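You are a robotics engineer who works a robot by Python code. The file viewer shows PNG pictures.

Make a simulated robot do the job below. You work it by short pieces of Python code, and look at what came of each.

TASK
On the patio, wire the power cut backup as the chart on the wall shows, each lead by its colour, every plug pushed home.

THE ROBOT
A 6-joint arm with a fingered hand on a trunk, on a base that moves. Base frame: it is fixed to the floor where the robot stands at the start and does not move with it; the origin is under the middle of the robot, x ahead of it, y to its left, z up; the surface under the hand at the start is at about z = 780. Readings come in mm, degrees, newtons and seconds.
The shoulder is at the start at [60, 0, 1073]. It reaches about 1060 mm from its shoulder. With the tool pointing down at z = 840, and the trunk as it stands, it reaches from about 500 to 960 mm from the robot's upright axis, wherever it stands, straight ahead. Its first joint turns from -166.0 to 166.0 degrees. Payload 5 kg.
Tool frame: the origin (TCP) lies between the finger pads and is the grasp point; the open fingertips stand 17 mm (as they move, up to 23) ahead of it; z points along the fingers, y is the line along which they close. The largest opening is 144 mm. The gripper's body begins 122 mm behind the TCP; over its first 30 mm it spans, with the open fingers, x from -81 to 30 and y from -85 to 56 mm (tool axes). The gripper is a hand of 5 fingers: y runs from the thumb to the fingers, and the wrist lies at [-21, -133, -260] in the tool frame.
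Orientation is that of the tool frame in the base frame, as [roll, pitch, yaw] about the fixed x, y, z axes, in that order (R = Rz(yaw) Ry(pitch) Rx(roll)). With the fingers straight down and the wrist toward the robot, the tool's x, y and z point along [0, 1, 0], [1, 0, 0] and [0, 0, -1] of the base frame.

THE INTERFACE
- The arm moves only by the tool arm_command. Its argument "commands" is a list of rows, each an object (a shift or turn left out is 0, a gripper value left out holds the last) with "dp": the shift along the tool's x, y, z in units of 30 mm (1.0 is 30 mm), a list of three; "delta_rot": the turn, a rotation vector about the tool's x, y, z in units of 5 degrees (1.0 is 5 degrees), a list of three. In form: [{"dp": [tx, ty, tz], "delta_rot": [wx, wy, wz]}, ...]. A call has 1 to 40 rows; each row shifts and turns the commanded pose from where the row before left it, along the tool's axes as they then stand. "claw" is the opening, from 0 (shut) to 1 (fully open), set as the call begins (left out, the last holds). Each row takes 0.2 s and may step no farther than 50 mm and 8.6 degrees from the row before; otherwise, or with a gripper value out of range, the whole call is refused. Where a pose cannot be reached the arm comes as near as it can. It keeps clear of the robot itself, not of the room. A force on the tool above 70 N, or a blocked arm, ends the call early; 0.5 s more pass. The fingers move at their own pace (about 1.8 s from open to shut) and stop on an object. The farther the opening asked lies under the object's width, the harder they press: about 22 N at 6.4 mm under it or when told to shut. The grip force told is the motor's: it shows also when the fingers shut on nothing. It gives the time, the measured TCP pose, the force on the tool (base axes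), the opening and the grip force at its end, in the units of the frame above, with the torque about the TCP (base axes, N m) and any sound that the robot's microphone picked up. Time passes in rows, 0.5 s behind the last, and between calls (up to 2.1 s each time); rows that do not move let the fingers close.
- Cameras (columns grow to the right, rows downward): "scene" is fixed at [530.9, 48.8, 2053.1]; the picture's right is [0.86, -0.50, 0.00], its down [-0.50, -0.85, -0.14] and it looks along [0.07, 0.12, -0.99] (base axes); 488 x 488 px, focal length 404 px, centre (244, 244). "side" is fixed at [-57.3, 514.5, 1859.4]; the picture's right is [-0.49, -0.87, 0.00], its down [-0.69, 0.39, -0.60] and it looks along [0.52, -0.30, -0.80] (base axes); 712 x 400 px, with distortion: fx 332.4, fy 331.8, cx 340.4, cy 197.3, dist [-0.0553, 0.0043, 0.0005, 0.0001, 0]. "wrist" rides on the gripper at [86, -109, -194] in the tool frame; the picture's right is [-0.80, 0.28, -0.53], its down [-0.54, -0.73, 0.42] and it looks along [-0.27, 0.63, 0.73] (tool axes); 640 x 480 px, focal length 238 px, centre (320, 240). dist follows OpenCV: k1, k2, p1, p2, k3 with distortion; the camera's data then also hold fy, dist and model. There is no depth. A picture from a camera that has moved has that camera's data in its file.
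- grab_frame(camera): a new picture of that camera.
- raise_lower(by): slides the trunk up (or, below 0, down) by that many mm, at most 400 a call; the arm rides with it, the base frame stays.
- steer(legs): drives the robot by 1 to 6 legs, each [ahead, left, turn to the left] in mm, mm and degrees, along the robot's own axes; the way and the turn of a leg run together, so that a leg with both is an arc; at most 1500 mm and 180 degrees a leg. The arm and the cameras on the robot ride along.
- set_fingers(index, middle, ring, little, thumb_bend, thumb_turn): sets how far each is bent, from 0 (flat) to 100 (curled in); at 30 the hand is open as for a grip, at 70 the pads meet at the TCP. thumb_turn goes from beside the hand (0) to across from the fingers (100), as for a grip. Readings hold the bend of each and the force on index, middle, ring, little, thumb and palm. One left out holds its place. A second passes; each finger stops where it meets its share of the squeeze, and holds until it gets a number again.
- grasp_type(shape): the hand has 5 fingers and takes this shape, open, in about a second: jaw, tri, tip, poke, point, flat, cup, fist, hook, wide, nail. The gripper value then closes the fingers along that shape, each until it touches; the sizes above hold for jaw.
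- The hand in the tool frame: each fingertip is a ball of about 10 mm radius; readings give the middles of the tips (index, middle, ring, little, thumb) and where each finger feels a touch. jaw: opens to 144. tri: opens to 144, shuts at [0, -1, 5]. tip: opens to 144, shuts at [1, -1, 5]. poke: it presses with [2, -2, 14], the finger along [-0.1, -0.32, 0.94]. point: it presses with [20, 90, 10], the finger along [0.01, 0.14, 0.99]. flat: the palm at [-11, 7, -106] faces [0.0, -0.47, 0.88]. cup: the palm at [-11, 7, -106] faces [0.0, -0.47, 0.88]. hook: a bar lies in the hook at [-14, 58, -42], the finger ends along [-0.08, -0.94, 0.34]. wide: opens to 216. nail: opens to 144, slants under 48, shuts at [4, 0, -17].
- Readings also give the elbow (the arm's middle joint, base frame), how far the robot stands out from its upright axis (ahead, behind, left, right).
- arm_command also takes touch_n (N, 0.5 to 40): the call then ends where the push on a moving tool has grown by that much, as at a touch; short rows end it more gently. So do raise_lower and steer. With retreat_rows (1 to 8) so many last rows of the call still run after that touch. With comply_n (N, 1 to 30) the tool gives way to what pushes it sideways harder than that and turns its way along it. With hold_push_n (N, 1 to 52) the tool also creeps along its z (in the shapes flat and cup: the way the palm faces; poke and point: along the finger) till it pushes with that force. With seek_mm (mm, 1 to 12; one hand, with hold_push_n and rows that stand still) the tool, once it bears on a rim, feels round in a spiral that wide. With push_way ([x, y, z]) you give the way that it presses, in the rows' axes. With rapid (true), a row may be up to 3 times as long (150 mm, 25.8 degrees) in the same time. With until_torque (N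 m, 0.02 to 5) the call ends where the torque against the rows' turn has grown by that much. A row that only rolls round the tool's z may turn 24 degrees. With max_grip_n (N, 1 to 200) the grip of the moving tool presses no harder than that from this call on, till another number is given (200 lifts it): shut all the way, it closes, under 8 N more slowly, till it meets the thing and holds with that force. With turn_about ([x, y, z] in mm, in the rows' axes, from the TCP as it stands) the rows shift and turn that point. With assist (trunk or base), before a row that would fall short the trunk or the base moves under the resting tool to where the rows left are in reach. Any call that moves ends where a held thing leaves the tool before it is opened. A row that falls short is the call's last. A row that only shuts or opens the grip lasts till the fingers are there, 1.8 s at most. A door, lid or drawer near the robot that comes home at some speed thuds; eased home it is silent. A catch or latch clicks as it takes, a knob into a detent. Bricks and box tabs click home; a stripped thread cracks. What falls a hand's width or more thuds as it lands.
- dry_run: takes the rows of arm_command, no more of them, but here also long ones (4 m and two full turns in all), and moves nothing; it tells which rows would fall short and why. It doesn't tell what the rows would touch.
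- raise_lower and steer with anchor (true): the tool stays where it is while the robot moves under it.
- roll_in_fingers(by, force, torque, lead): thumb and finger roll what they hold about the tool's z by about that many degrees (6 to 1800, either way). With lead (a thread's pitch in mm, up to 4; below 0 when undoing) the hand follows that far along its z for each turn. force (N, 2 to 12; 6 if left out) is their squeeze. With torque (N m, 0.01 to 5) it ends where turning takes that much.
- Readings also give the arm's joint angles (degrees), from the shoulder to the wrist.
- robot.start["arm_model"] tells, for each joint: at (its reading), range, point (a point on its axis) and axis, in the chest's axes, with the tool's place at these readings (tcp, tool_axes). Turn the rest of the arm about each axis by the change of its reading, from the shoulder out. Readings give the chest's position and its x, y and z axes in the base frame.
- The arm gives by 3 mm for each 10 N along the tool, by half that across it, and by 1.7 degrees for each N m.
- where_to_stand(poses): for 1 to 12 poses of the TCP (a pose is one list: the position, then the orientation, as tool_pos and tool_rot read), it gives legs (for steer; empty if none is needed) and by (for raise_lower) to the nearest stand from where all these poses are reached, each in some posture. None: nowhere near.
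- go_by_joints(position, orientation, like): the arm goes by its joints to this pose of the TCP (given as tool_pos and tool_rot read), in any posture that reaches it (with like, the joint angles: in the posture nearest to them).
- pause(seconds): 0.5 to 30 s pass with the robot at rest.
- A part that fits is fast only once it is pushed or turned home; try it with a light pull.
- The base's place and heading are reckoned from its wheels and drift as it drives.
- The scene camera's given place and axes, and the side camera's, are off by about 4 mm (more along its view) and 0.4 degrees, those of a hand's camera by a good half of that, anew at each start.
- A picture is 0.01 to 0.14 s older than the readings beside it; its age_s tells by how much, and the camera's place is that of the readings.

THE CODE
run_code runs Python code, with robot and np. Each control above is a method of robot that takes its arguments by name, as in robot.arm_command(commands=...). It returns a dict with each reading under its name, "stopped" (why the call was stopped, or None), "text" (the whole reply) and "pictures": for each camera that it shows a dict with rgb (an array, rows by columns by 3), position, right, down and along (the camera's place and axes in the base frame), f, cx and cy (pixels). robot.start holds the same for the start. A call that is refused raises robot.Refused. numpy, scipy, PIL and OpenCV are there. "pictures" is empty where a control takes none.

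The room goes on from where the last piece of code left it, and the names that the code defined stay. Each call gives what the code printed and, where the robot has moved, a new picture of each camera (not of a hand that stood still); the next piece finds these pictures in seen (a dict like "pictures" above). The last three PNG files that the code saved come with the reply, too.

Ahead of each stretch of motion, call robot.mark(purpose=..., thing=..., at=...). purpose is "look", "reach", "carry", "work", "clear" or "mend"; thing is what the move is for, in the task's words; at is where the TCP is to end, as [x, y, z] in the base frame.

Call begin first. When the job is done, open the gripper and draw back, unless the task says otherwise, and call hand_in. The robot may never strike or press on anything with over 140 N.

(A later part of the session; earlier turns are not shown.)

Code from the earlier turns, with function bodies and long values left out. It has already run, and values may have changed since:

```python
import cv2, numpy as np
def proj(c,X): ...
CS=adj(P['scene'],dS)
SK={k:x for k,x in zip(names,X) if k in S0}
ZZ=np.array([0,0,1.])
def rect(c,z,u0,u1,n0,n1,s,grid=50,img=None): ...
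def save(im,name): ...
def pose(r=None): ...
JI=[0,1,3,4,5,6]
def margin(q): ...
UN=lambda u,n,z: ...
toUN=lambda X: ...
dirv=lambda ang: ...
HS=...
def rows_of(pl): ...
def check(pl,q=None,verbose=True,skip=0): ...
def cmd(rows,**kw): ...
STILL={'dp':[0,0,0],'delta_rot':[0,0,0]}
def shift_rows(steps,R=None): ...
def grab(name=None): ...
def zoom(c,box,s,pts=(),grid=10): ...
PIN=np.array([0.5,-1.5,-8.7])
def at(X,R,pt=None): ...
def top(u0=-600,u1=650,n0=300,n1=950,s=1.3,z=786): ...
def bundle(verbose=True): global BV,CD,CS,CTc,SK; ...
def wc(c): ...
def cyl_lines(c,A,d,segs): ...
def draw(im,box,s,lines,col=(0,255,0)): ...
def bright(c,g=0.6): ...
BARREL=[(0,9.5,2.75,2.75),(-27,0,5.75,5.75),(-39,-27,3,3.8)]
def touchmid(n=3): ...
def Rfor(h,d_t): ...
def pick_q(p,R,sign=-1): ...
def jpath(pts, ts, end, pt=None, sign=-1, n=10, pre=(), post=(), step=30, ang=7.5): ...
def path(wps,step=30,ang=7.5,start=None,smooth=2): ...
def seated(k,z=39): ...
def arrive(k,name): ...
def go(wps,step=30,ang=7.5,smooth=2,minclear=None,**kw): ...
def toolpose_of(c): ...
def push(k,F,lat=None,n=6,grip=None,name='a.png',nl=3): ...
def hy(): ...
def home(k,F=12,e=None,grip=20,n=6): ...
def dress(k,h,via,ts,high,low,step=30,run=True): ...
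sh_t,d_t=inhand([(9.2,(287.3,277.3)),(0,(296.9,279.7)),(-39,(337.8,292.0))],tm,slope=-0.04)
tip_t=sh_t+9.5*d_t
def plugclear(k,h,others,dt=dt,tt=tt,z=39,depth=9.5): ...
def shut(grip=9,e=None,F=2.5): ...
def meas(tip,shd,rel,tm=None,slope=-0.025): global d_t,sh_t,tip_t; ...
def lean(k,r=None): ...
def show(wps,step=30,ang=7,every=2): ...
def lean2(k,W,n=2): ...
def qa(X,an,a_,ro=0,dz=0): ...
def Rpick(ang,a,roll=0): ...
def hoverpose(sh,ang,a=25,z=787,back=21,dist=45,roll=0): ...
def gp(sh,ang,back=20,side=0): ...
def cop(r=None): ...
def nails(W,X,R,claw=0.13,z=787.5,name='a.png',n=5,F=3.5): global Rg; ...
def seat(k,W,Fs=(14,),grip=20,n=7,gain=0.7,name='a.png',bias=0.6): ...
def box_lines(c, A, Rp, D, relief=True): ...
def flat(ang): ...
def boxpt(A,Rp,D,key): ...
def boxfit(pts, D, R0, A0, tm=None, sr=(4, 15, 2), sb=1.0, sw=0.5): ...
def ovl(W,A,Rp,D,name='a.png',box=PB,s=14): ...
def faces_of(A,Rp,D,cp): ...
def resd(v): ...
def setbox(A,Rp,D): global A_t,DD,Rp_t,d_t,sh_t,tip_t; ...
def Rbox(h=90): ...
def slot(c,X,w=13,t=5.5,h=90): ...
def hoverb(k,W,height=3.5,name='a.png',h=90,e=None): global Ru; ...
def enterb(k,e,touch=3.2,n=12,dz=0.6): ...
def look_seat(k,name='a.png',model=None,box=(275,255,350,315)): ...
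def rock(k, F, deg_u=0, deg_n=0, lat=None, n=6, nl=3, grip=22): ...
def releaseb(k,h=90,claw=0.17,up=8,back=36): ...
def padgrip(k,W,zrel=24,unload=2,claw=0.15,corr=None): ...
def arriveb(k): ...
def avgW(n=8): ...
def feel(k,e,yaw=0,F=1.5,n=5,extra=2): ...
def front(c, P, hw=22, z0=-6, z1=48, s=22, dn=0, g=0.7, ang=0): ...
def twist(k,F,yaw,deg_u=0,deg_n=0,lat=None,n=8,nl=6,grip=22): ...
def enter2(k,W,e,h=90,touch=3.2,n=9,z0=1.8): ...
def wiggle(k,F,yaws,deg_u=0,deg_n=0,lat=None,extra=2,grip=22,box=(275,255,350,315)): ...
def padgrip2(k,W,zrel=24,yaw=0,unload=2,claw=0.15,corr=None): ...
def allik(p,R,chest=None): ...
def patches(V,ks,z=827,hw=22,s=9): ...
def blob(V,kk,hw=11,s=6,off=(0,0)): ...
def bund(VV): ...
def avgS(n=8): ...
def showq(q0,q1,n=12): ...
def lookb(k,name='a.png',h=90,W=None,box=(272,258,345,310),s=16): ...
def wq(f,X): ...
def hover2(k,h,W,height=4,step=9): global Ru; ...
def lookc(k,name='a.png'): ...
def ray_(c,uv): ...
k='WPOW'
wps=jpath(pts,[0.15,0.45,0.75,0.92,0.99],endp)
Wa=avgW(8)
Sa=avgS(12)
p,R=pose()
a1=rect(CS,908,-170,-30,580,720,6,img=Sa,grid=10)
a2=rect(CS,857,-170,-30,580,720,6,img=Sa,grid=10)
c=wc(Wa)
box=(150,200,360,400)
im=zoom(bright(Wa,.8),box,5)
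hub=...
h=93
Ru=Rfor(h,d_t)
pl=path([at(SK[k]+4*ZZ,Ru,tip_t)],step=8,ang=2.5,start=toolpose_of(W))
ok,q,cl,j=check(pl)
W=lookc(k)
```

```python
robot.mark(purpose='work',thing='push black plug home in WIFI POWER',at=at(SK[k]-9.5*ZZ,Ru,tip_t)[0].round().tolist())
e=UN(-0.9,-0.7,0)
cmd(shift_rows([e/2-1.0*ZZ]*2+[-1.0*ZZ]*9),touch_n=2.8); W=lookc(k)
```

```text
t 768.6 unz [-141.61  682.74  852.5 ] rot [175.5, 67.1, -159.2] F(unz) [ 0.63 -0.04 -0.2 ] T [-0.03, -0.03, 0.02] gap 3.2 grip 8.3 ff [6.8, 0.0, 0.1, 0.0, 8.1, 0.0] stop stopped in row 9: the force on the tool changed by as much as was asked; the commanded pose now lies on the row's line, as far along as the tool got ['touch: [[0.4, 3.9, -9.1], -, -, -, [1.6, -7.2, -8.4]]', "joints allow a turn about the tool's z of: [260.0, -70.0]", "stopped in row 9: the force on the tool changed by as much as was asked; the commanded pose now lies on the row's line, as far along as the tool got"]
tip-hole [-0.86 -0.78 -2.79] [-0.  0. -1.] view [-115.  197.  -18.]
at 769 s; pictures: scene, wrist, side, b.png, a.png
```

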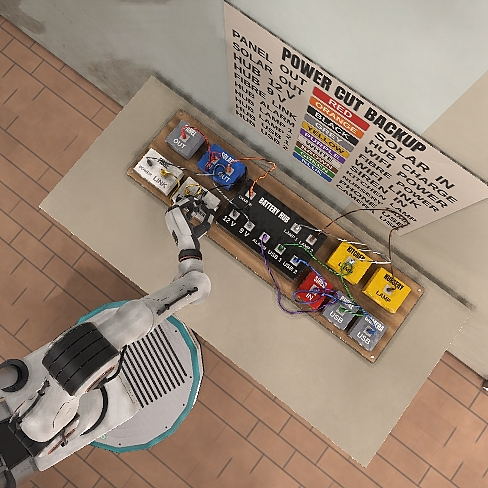

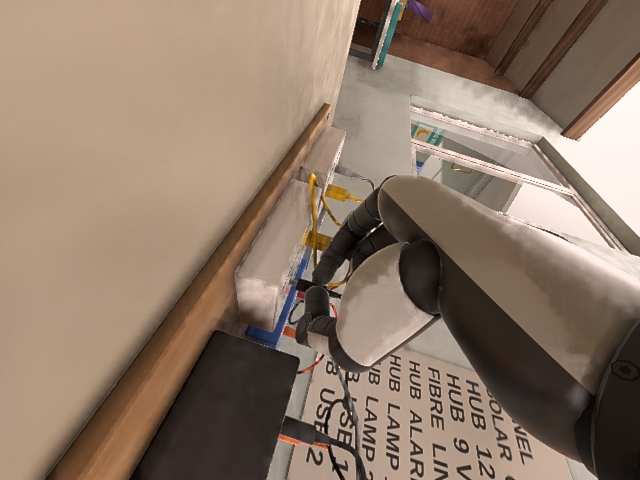

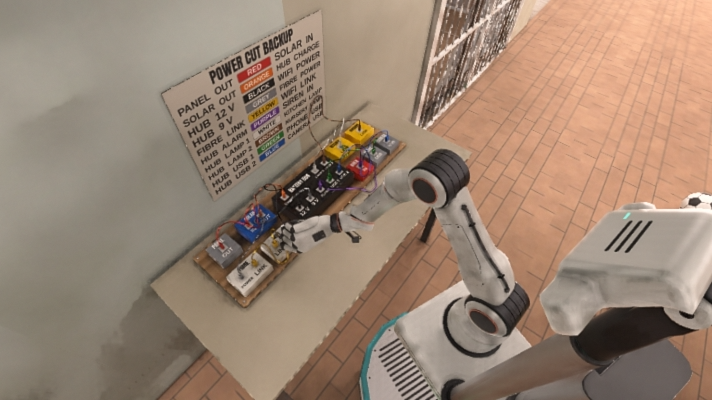

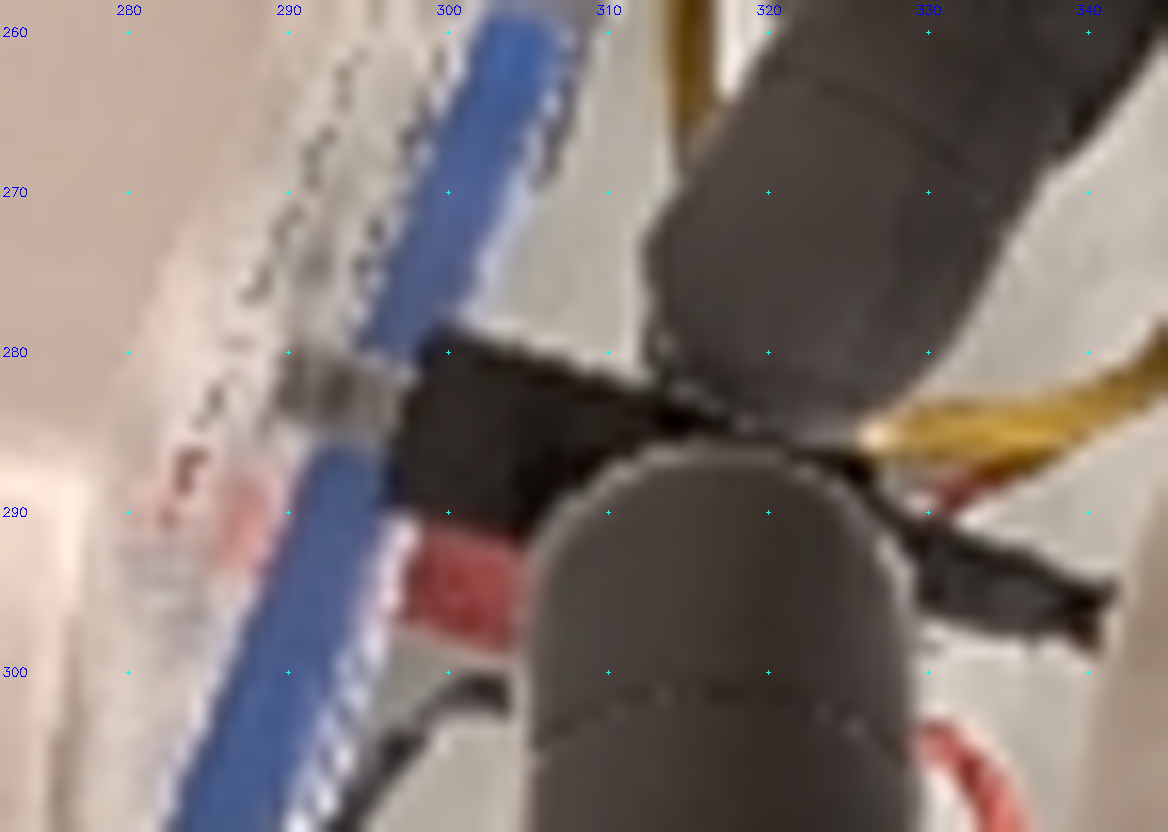

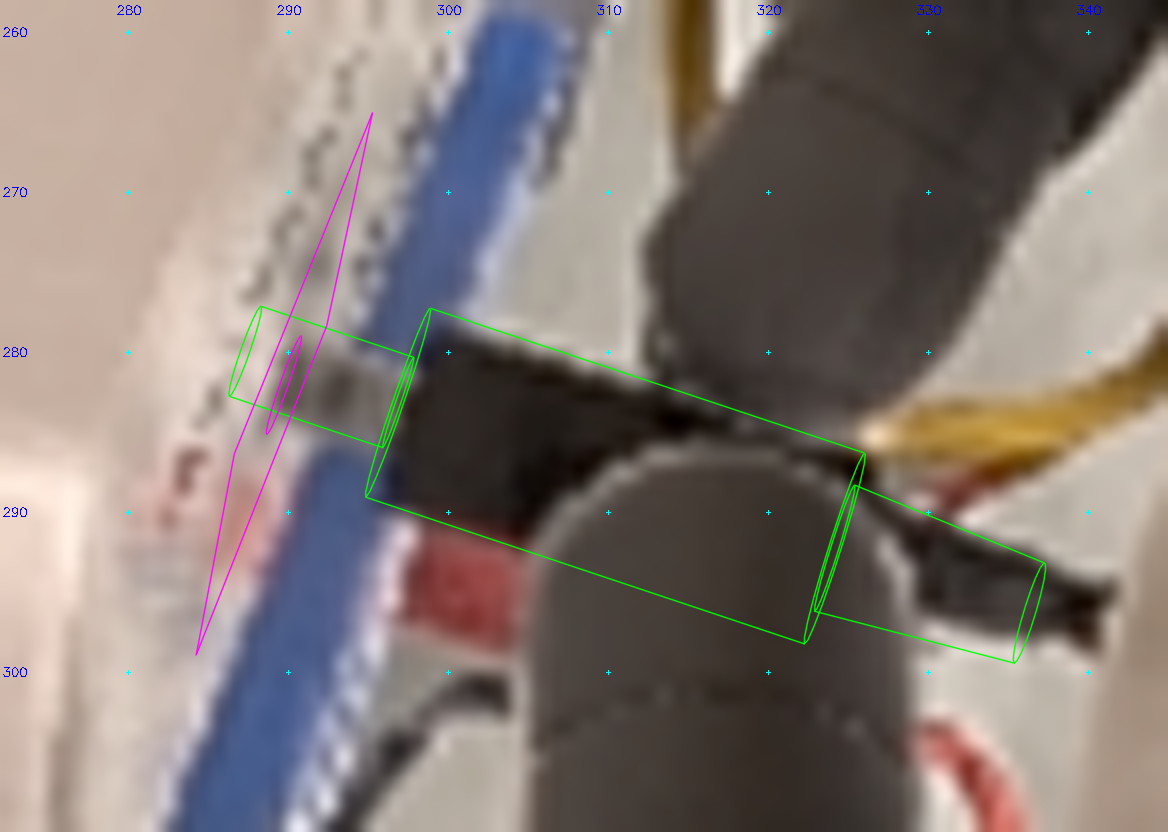

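```python
print(lean2(k,W))
W=push(k,6,UN(0.7,1.1,0),n=5,nl=2,grip=15); print(lean2(k,W))
```

```text
[-1.31 -0.39 27.97]
t 769.9 unz [-140.33  684.06  851.2 ] rot [175.6, 67.2, -159.0] F(unz) [1.34 0.11 3.9 ] T [-0.05, -0.01, -0.01] gap 3.5 grip 15.2 ff [12.8, 0.1, 0.0, 0.0, 13.5, 0.0] stop None ['mean force: [0.15, -0.59, 3.95]', 'touch: [[0.6, 4.5, -8.8], -, -, -, [1.9, -6.6, -8.0]]', "joints allow a turn about the tool's z of: [260.0, -70.0]"]
tip [ 0.23  0.45 -4.16] F along h,y [ 0.04 -1.34] mean [-0.11 -0.6 ] 
[-0.83  1.55 26.3 ]
at 770 s; pictures: scene, wrist, side, a.png
```

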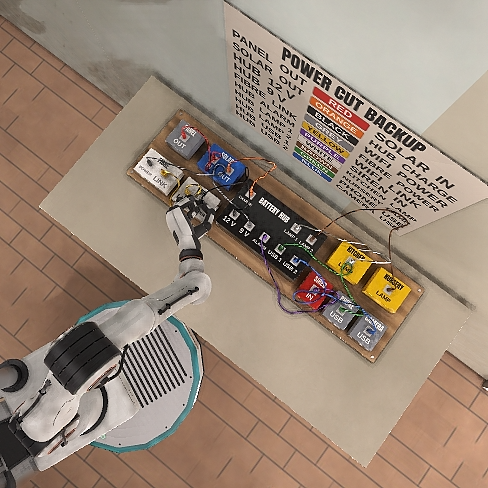

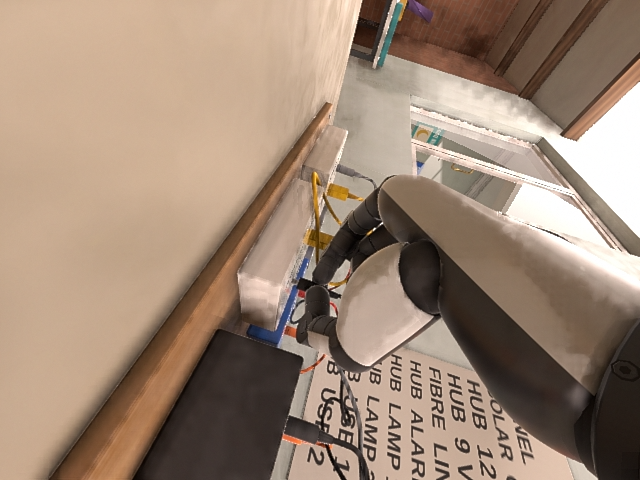

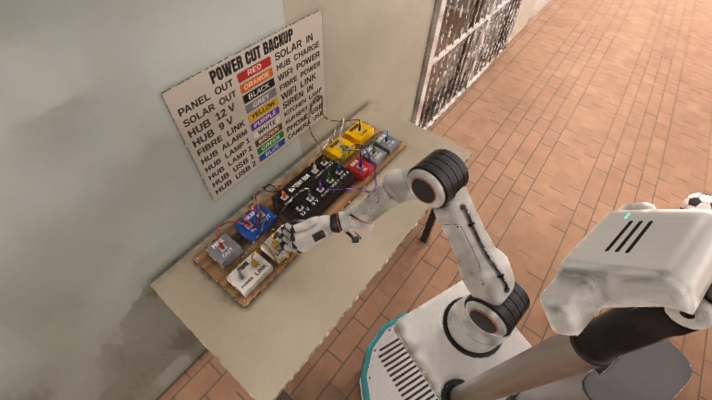

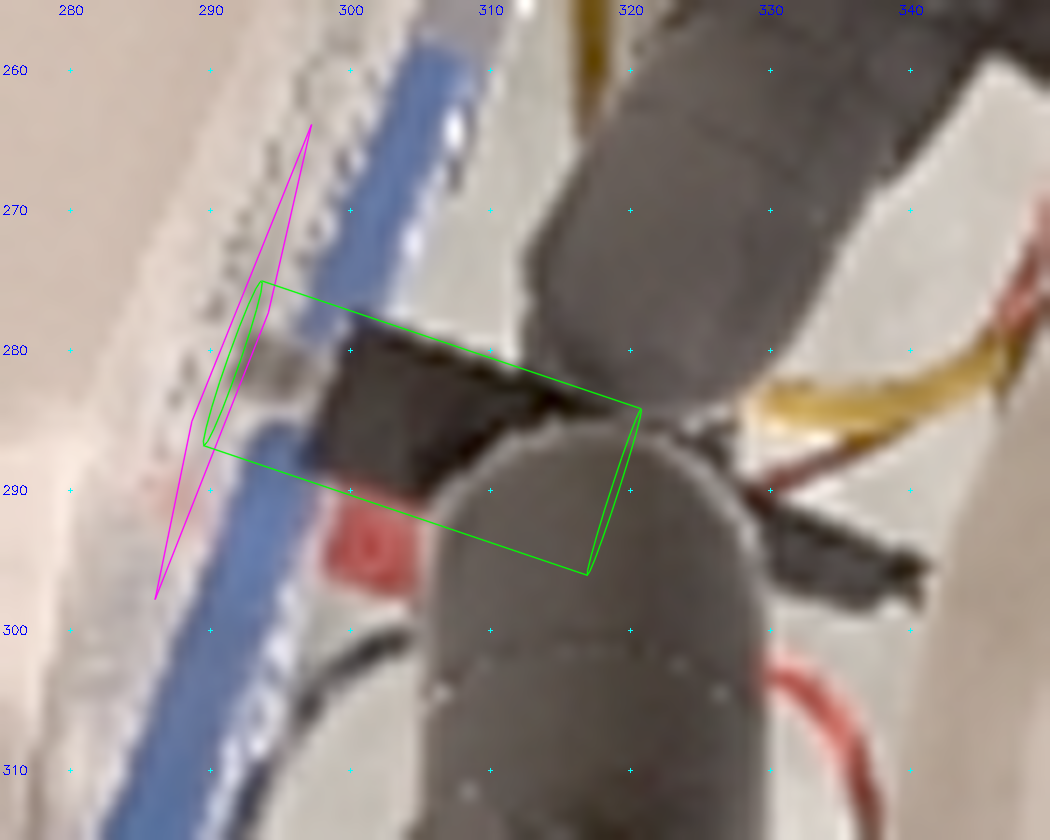

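```python
W=seat(k,W,Fs=(14,),grip=22,n=8,gain=0.6)
```

```text
lean [-0.83  1.55 26.3 ] lat [ 0.49 -0.82  0.  ]
t 771.8 unz [-139.37  683.78  844.4 ] rot [175.4, 67.2, -159.0] F(unz) [ 0.69 -1.24  8.3 ] T [-0.01, 0.06, -0.03] gap 1.2 grip 22.1 ff [20.4, 0.1, 0.0, 0.0, 20.5, 0.1] stop None ['mean force: [-0.1, -0.5, 9.32]', 'touch: [[1.9, 3.5, -8.5], -, -, -, [1.0, -6.0, -9.1]]', "joints allow a turn about the tool's z of: [260.0, -70.0]", 'heard: snap']
tip [  0.71   0.15 -11.45] F along h,y [-1.28 -0.61] mean [-0.3  -0.41] SNAP
lean [-0.48  1.14 18.81] snap True
at 772 s; pictures: scene, wrist, side, a.png
```

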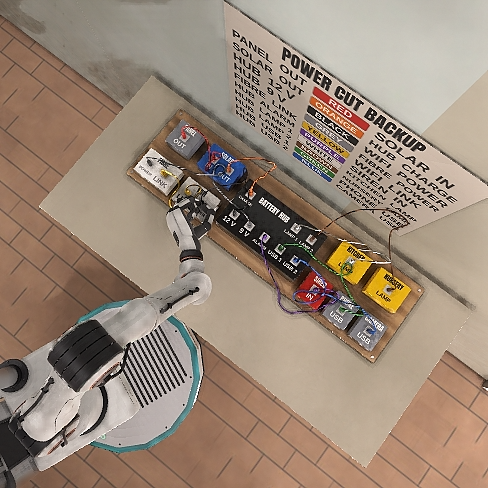

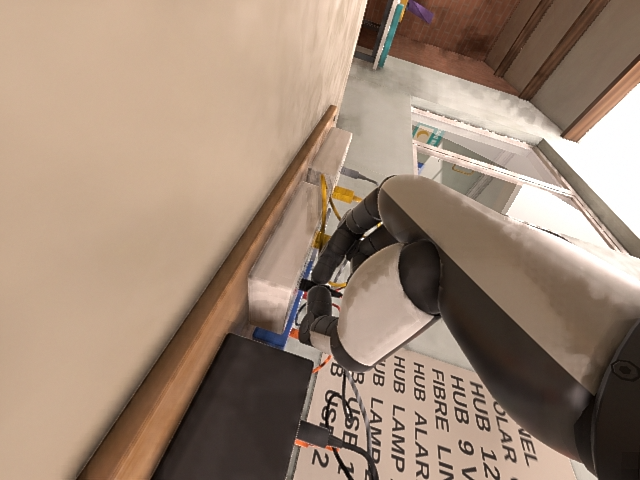

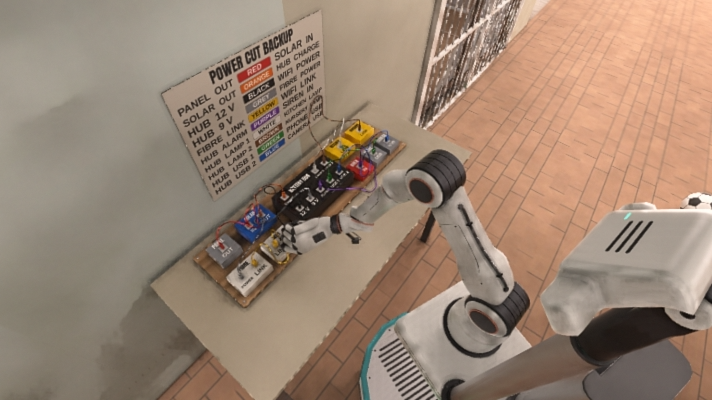

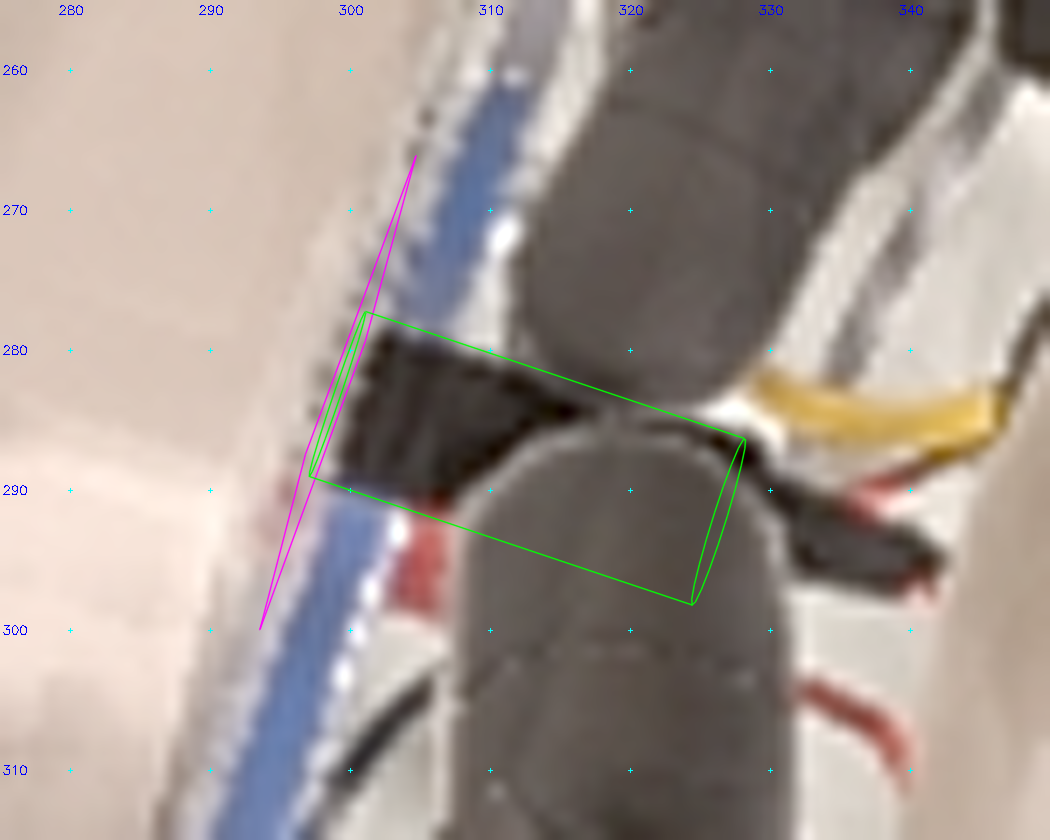

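```python
W=push(k,13,UN(0,-0.3,0),n=4,nl=2,grip=22)
Wa=avgW(8); save(zoom(bright(Wa,.8),(282,262,342,304),20),'b.png')
```

```text
t 772.8 unz [-139.18  683.71  843.9 ] rot [175.2, 67.3, -159.3] F(unz) [ 0.3  -0.87 11.  ] T [-0.04, 0.14, -0.02] gap 1.2 grip 22.1 ff [20.9, 0.0, 0.0, 0.0, 20.9, 0.1] stop None ['mean force: [-0.96, -0.81, 12.4]', 'touch: [[1.7, 3.8, -9.2], -, -, -, [0.5, -6.6, -9.4]]', "joints allow a turn about the tool's z of: [260.0, -70.0]"]
tip [  0.17  -0.27 -12.78] F along h,y [-0.89 -0.25] mean [-1.21 -0.33]
at 773 s; pictures: scene, wrist, side, a.png, b.png
```

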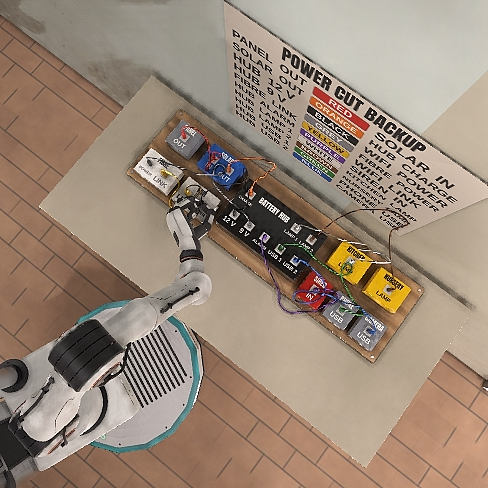

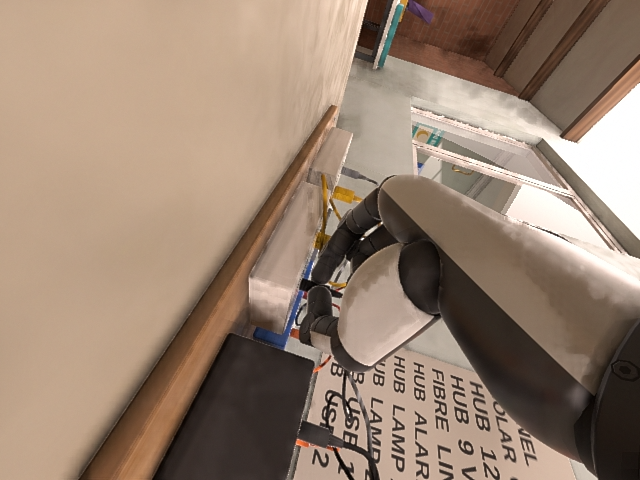

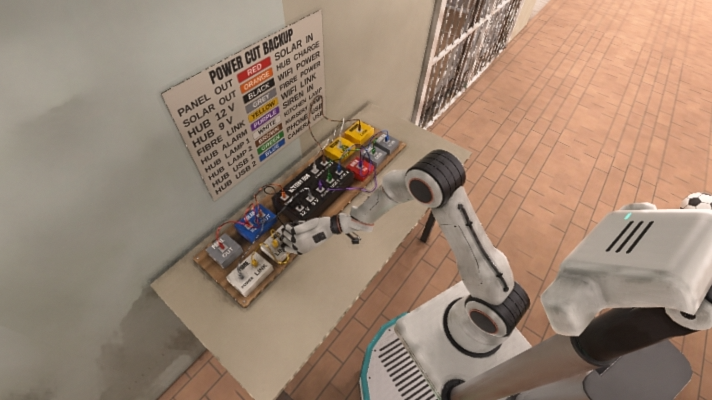

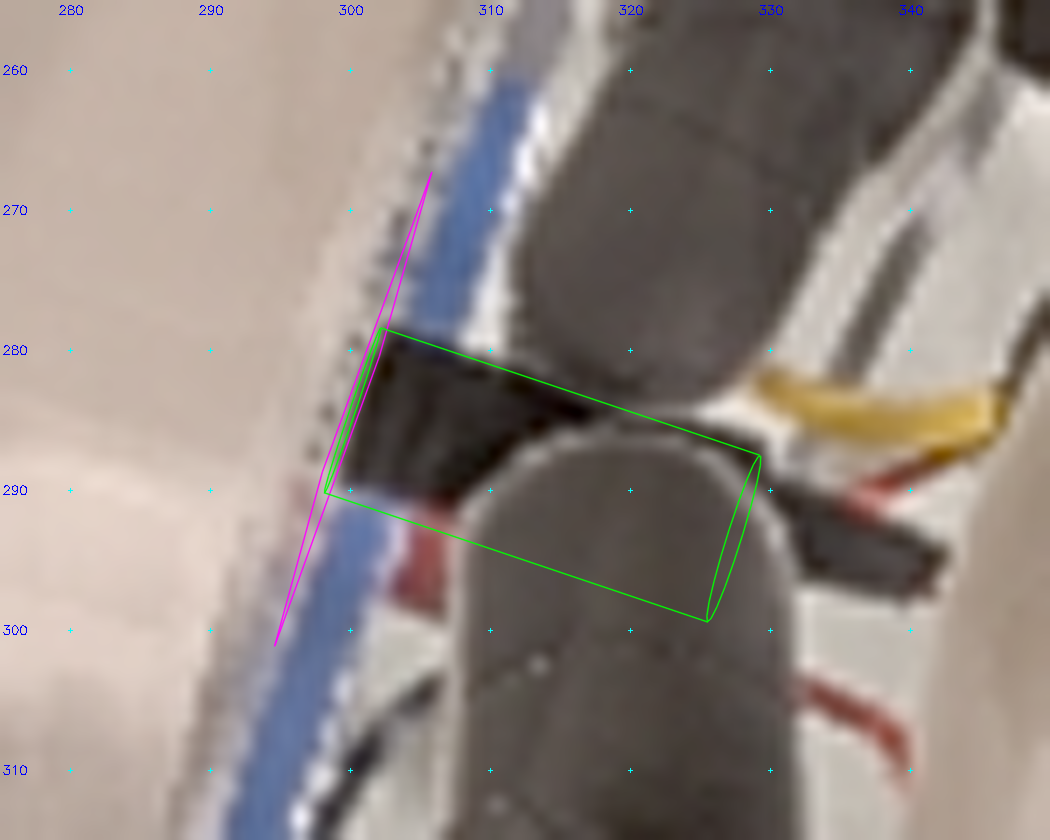

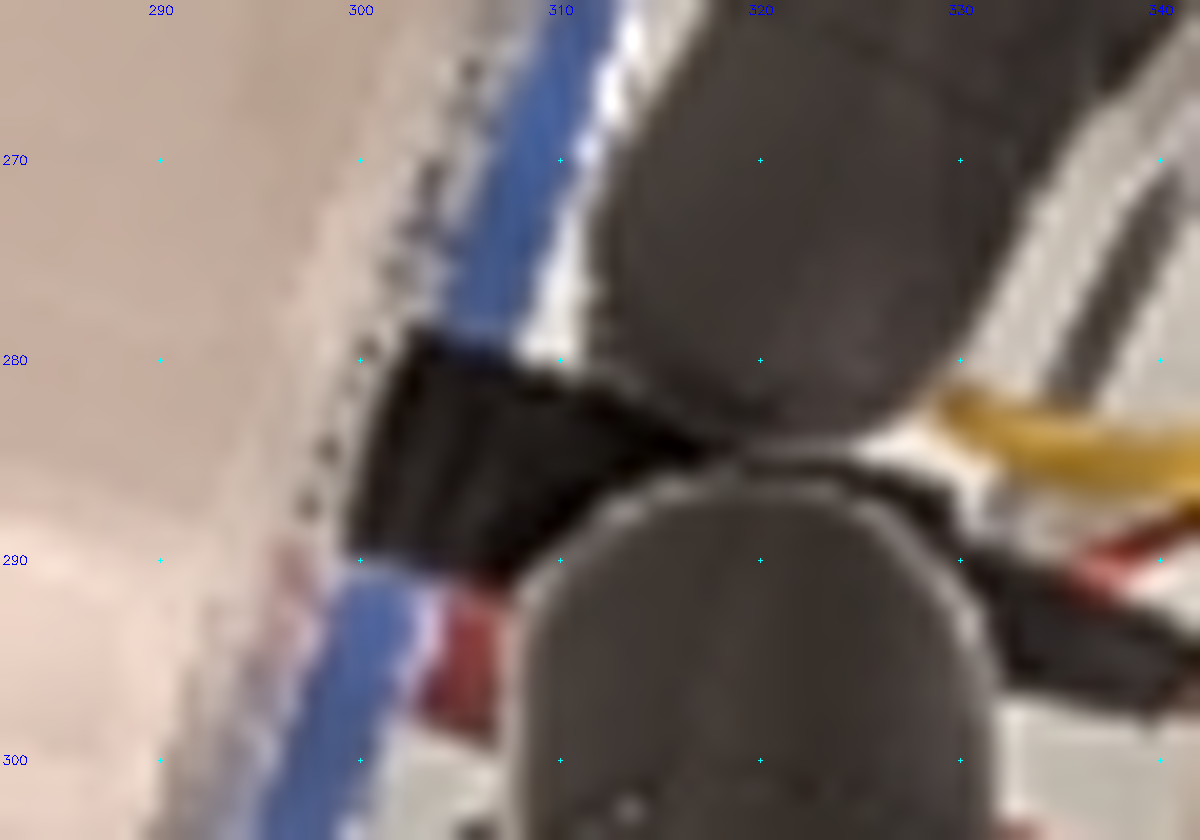

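```python
hd=dirv(h); lf=dirv(h+90)
robot.mark(purpose='clear',thing='black plug in WIFI POWER',at=(pose()[0]-40*hd+26*ZZ).round().tolist())
r=cmd([STILL]+shift_rows([4*ZZ-1*hd+1.0*lf,4*ZZ-4*hd+0.5*lf,-9*hd+3*ZZ,-12*hd+6*ZZ,-14*hd+9*ZZ]),claw=0.1)
seated(k); W=grab(); Wa=avgW(8); c=wc(Wa); box=(235,235,345,325); im=zoom(bright(Wa,.8),box,10); draw(im,box,10,cyl_lines(c,SK[k],-ZZ,BARREL[1:2])); save(im,'a.png')
save(top(),'b.png')
```

```text
t 775.1 unz [-140.33  643.71  864.2 ] rot [174.4, 66.9, -160.6] F(unz) [-0.5   0.63  0.4 ] T [0.0, 0.01, 0.0] gap 15.1 grip 0.1 ff [0.0, 0.0, 0.1, 0.0, 0.0, 0.0] stop None ["joints allow a turn about the tool's z of: [260.0, -70.0]"]
at 775 s; pictures: scene, wrist, side, a.png, b.png
```

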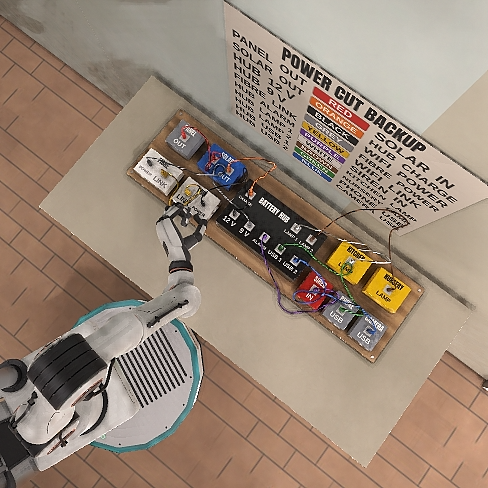

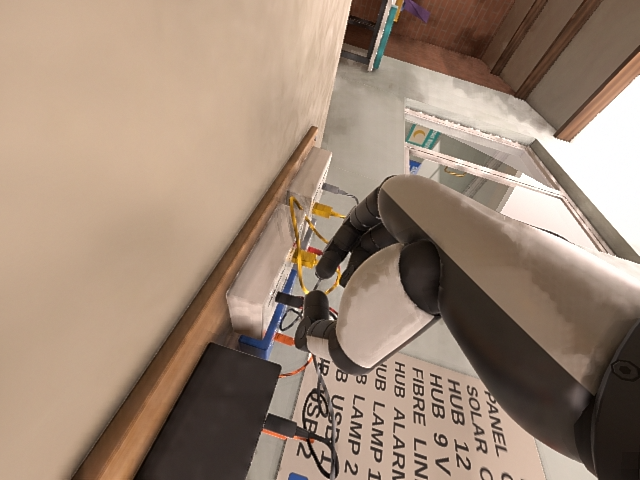

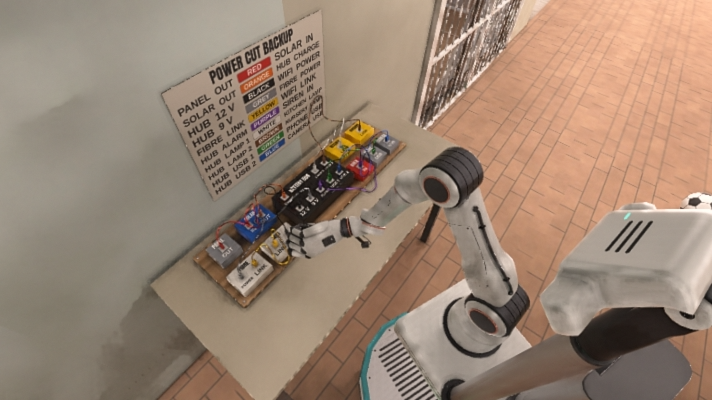

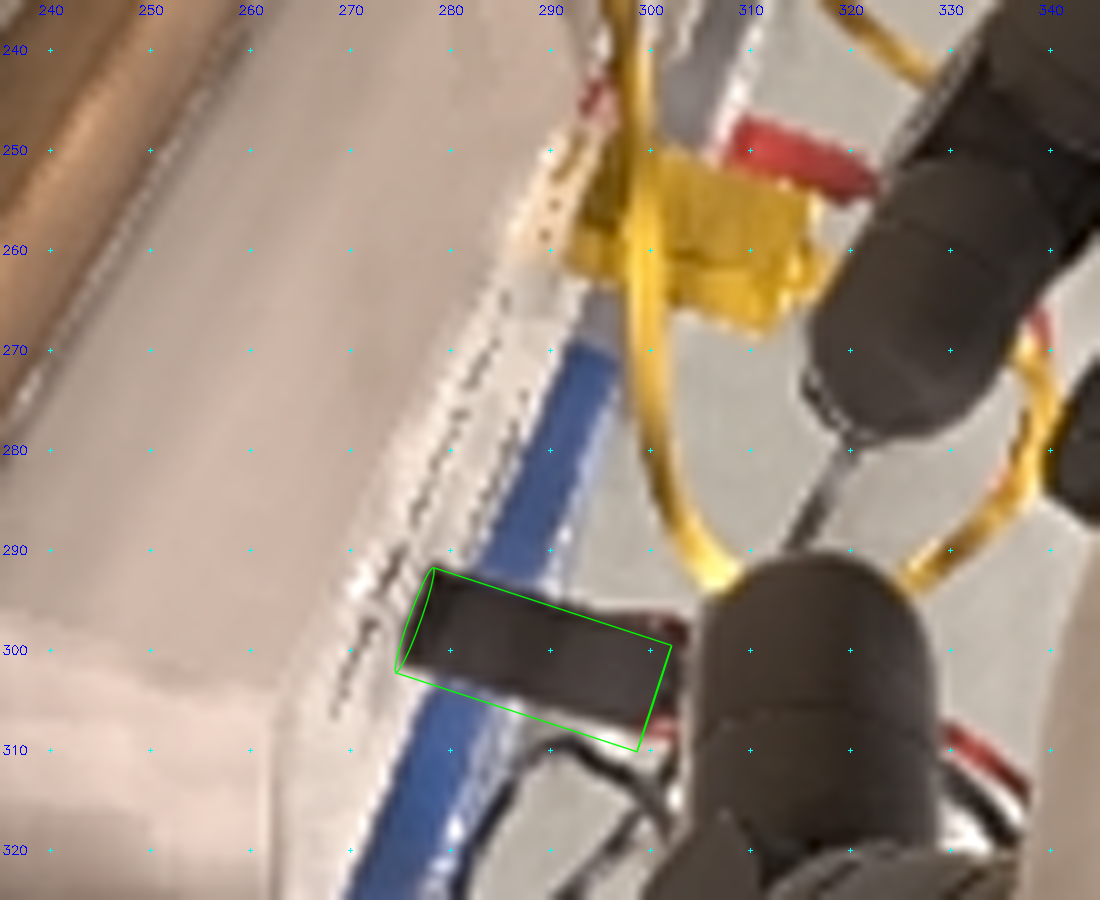

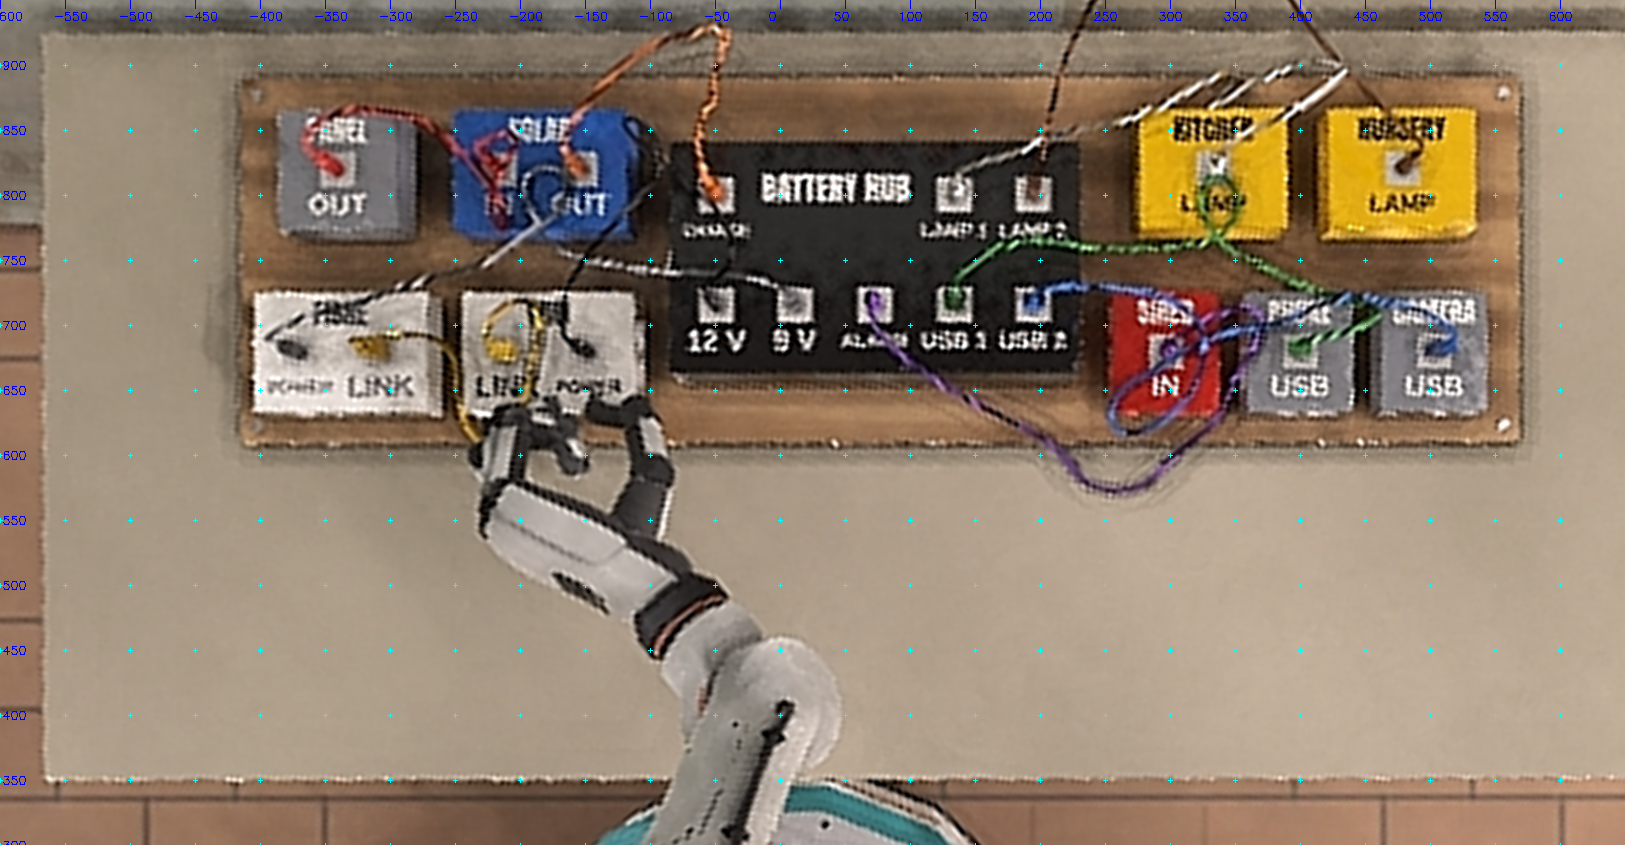

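```python
def camat(p,R):
    c=dict(CTc); c['position']=p+R@CTc['position']
    for kk in ('right','down','along'): c[kk]=R@CTc[kk]
    return c
import matplotlib.path as mp
hand=mp.Path([(290,340),(315,260),(380,170),(450,185),(640,260),(640,480),(560,460),(440,330),(350,385)])
for X,a_,pt in [((40,480,930),170,25),((60,470,900),160,25),((60,470,900),150,30),((80,480,880),150,25),((40,480,930),140,35),((80,470,900),140,25),((100,470,880),160,25)]:
    pp,RR=at(UN(*X),Rpick(a_,pt,0),PIN); q=pick_q(pp,RR); c=camat(pp,RR)
    uv={kk:proj(c,SK[kk]+10*ZZ) for kk in SK}
    bad=[kk for kk,v in uv.items() if not(5<v[0]<635 and 5<v[1]<475) or hand.contains_point(v)]
    print(X,a_,pt,None if q is None else (q[JI].round(),round(margin(q))),toUN(c['position']).round(),bad)
```

```text
Traceback (most recent call last):
  File "code383", line 5, in <module>
    import matplotlib.path as mp
ModuleNotFoundError: No module named 'matplotlib'
at 775 s; pictures: none, as the robot has not moved
```

```python
hand=np.array([(290,340),(315,260),(380,170),(450,185),(640,260),(640,480),(560,460),(440,330),(350,385)],np.float32)
for X,a_,pt in [((40,480,930),170,25),((60,470,900),160,25),((60,470,900),150,30),((80,480,880),150,25),((40,480,930),140,35),((80,470,900),140,25),((100,470,880),160,25),((100,450,870),165,20),((130,450,860),165,20)]:
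    pp,RR=at(UN(*X),Rpick(a_,pt,0),PIN); q=pick_q(pp,RR); c=camat(pp,RR)
    uv={kk:proj(c,SK[kk]+10*ZZ) for kk in SK}
    bad=[kk for kk,v in uv.items() if not(5<v[0]<635 and 5<v[1]<475) or cv2.pointPolygonTest(hand,(float(v[0]),float(v[1])),False)>0]
    print(X,a_,pt,None if q is None else (q[JI].round(),round(margin(q))),toUN(c['position']).round(),bad)
```

```text
(40, 480, 930) 170 25 (array([ 10.,   3., 134., -98., -40., 118.]), 13) [  23.  376. 1134.] ['USB1', 'USB2', 'LAMP1', 'LAMP2', 'SIREN', 'PHONE', 'CAMERA', 'KITCHEN']
(60, 470, 900) 160 25 (array([ 11.,   3., 139., -85., -32., 107.]), 8) [  25.  371. 1104.] ['USB2', 'SIREN', 'PHONE']
(60, 470, 900) 150 30 (array([ 11.,   2., 144., -70., -30., 101.]), 3) [  23.  369. 1103.] ['FPOW', 'SIREN']
(80, 480, 880) 150 25 (array([  9.,   6., 141., -69., -25.,  95.]), 6) [  28.  388. 1084.] ['PANEL', 'FPOW', 'FLINK', 'SIREN']
(40, 480, 930) 140 35 (array([  5.,  -5., 148., -57., -23., 101.]), -1) [   0.  376. 1131.] ['FPOW', 'SIREN']
(80, 470, 900) 140 25 (array([  6.,  -1., 145., -59., -15.,  92.]), 2) [  13.  389. 1104.] ['PANEL', 'FPOW', 'FLINK']
(100, 470, 880) 160 25 (array([ 16.,   9., 136., -84., -35., 102.]), 11) [  65.  371. 1084.] ['FPOW', 'SIREN', 'PHONE']
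(100, 450, 870) 165 20 (array([ 16.,   8., 137., -88., -34.,  98.]), 10) [  56.  352. 1074.] ['FPOW', 'SIREN', 'PHONE', 'CAMERA']
(130, 450, 860) 165 20 (array([ 20.,  12., 134., -89., -36.,  97.]), 13) [  86.  352. 1064.] ['FPOW', 'FLINK', 'SIREN', 'PHONE']
at 775 s; pictures: none, as the robot has not moved
```

```python
end=at(UN(40,510,935),Rpick(150,32,0),PIN); print(pick_q(*end))
wps=jpath([UN(-128,605,915),UN(-60,560,945)],[0.12,0.55],end)
show(wps,30,7,1)
```

```text
[  5.25   0.95   0.   138.69 -77.97 -26.92 114.1 ]
[-138.  636.  867.] plug [-0.01  0.   -1.  ] fingers 94 -23 [-14.  32. 126. -39. -72. -35.] (26.2, 5)
[-137.  631.  874.] plug [-0.03 -0.02 -1.  ] fingers 94 -24 [-13.  31. 127. -39. -71. -33.] (31.9, 5)
[-133.  620.  892.] plug [-0.09 -0.08 -0.99] fingers 93 -27 [-13.  26. 130. -41. -69. -26.] (50.2, 5)
[-127.  607.  910.] plug [-0.17 -0.15 -0.97] fingers 93 -32 [-12.  21. 132. -43. -67. -18.] (70.9, 5)
[-120.  600.  919.] plug [-0.25 -0.22 -0.94] fingers 92 -36 [-11.  19. 133. -45. -64. -10.] (82.9, 5)
[-112.  594.  922.] plug [-0.32 -0.28 -0.9 ] fingers 92 -41 [-10.  17. 133. -47. -62.  -2.] (88.7, 1)
[-105.  590.  925.] plug [-0.39 -0.32 -0.86] fingers 92 -45 [-10.  15. 133. -49. -60.   4.] (92.9, 1)
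[-97. 584. 929.] plug [-0.47 -0.36 -0.81] fingers 93 -49 [ -9.  14. 134. -51. -58.  12.] (98.5, 1)
[-89. 579. 932.] plug [-0.55 -0.38 -0.74] fingers 94 -53 [ -8.  12. 134. -53. -55.  19.] (104.6, 1)
[-81. 574. 936.] plug [-0.63 -0.39 -0.68] fingers 96 -57 [ -7.  11. 134. -55. -53.  27.] (110.8, 0)
[-73. 569. 939.] plug [-0.7  -0.38 -0.61] fingers 99 -60 [ -6.   9. 134. -57. -51.  34.] (114.7, 0)
[-65. 564. 942.] plug [-0.77 -0.36 -0.53] fingers 103 -63 [ -5.   8. 134. -59. -49.  41.] (119.1, 0)
[-57. 559. 944.] plug [-0.83 -0.33 -0.46] fingers 108 -65 [ -5.   7. 135. -61. -47.  48.] (121.7, 11)
[-47. 554. 944.] plug [-0.88 -0.28 -0.38] fingers 114 -67 [ -4.   6. 135. -62. -45.  55.] (121.1, 11)
[-37. 549. 943.] plug [-0.92 -0.22 -0.31] fingers 121 -68 [ -2.   6. 135. -64. -43.  62.] (122.2, 11)
[-28. 544. 942.] plug [-0.96 -0.16 -0.24] fingers 128 -69 [ -1.   5. 135. -66. -41.  68.] (121.4, 11)
[-18. 539. 941.] plug [-0.98 -0.08 -0.17] fingers 135 -68 [ -0.   4. 136. -68. -39.  75.] (119.8, 11)
[ -8. 534. 940.] plug [-0.99  0.   -0.1 ] fingers 141 -67 [  1.   4. 136. -69. -37.  82.] (118.9, 11)
[  0. 530. 939.] plug [-1.    0.08 -0.05] fingers 145 -66 [  1.   3. 136. -71. -35.  87.] (119.2, 11)
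[ 10. 525. 938.] plug [-0.98  0.18  0.01] fingers 148 -64 [  2.   3. 137. -72. -33.  94.] (120.8, 11)
[ 20. 520. 937.] plug [-0.96  0.27  0.06] fingers 150 -62 [  3.   2. 137. -74. -31. 100.] (123.8, 11)
[ 30. 515. 936.] plug [-0.92  0.37  0.11] fingers 150 -60 [  4.   2. 138. -76. -29. 107.] (127.2, 9)
[ 37. 511. 935.] plug [-0.89  0.44  0.14] fingers 150 -59 [  5.   1. 139. -77. -27. 112.] (130.0, 9)
[ 40. 510. 935.] plug [-0.87  0.47  0.15] fingers 150 -58 [  5.   1. 139. -78. -27. 114.] (131.1, 9)
rows 23 ik True margin 8 jump 8 |j6|min 27 clear (26.2, 5) end [  5.   1. 139. -78. -27. 114.]
at 775 s; pictures: none, as the robot has not moved
```

```python
robot.mark(purpose='clear',thing='the wired backup board',at=end[0].round().tolist())
r=go(wps,step=32,ang=8,minclear=15,claw=1.0)
Wa=avgW(12); save(zoom(bright(Wa,.85),(0,0,330,300),4.5),'a.png'); save(zoom(bright(Wa,.85),(260,40,640,340),4),'b.png'); save(rect(CS,840,-440,600,560,950,1.55,img=avgS(10),grid=0),'c.png')
```

```text
rows 21 ik True margin 8 jump 10 |j6|min 27 clear (26.2, 5) end [  5.   1. 139. -78. -27. 114.]
t 779.7 unz [ 37.59 513.29 927.3 ] rot [-180.0, -32.0, 82.0] F(unz) [0.8  0.65 0.1 ] T [-0.01, 0.01, 0.04] gap 131.3 grip 0.0 ff [0.0, 0.0, 0.1, 0.1, 0.0, 0.1] stop None ["joints allow a turn about the tool's z of: [10.0, -260.0]"]
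at 785 s; pictures: scene, wrist, side, a.png, b.png, c.png
```

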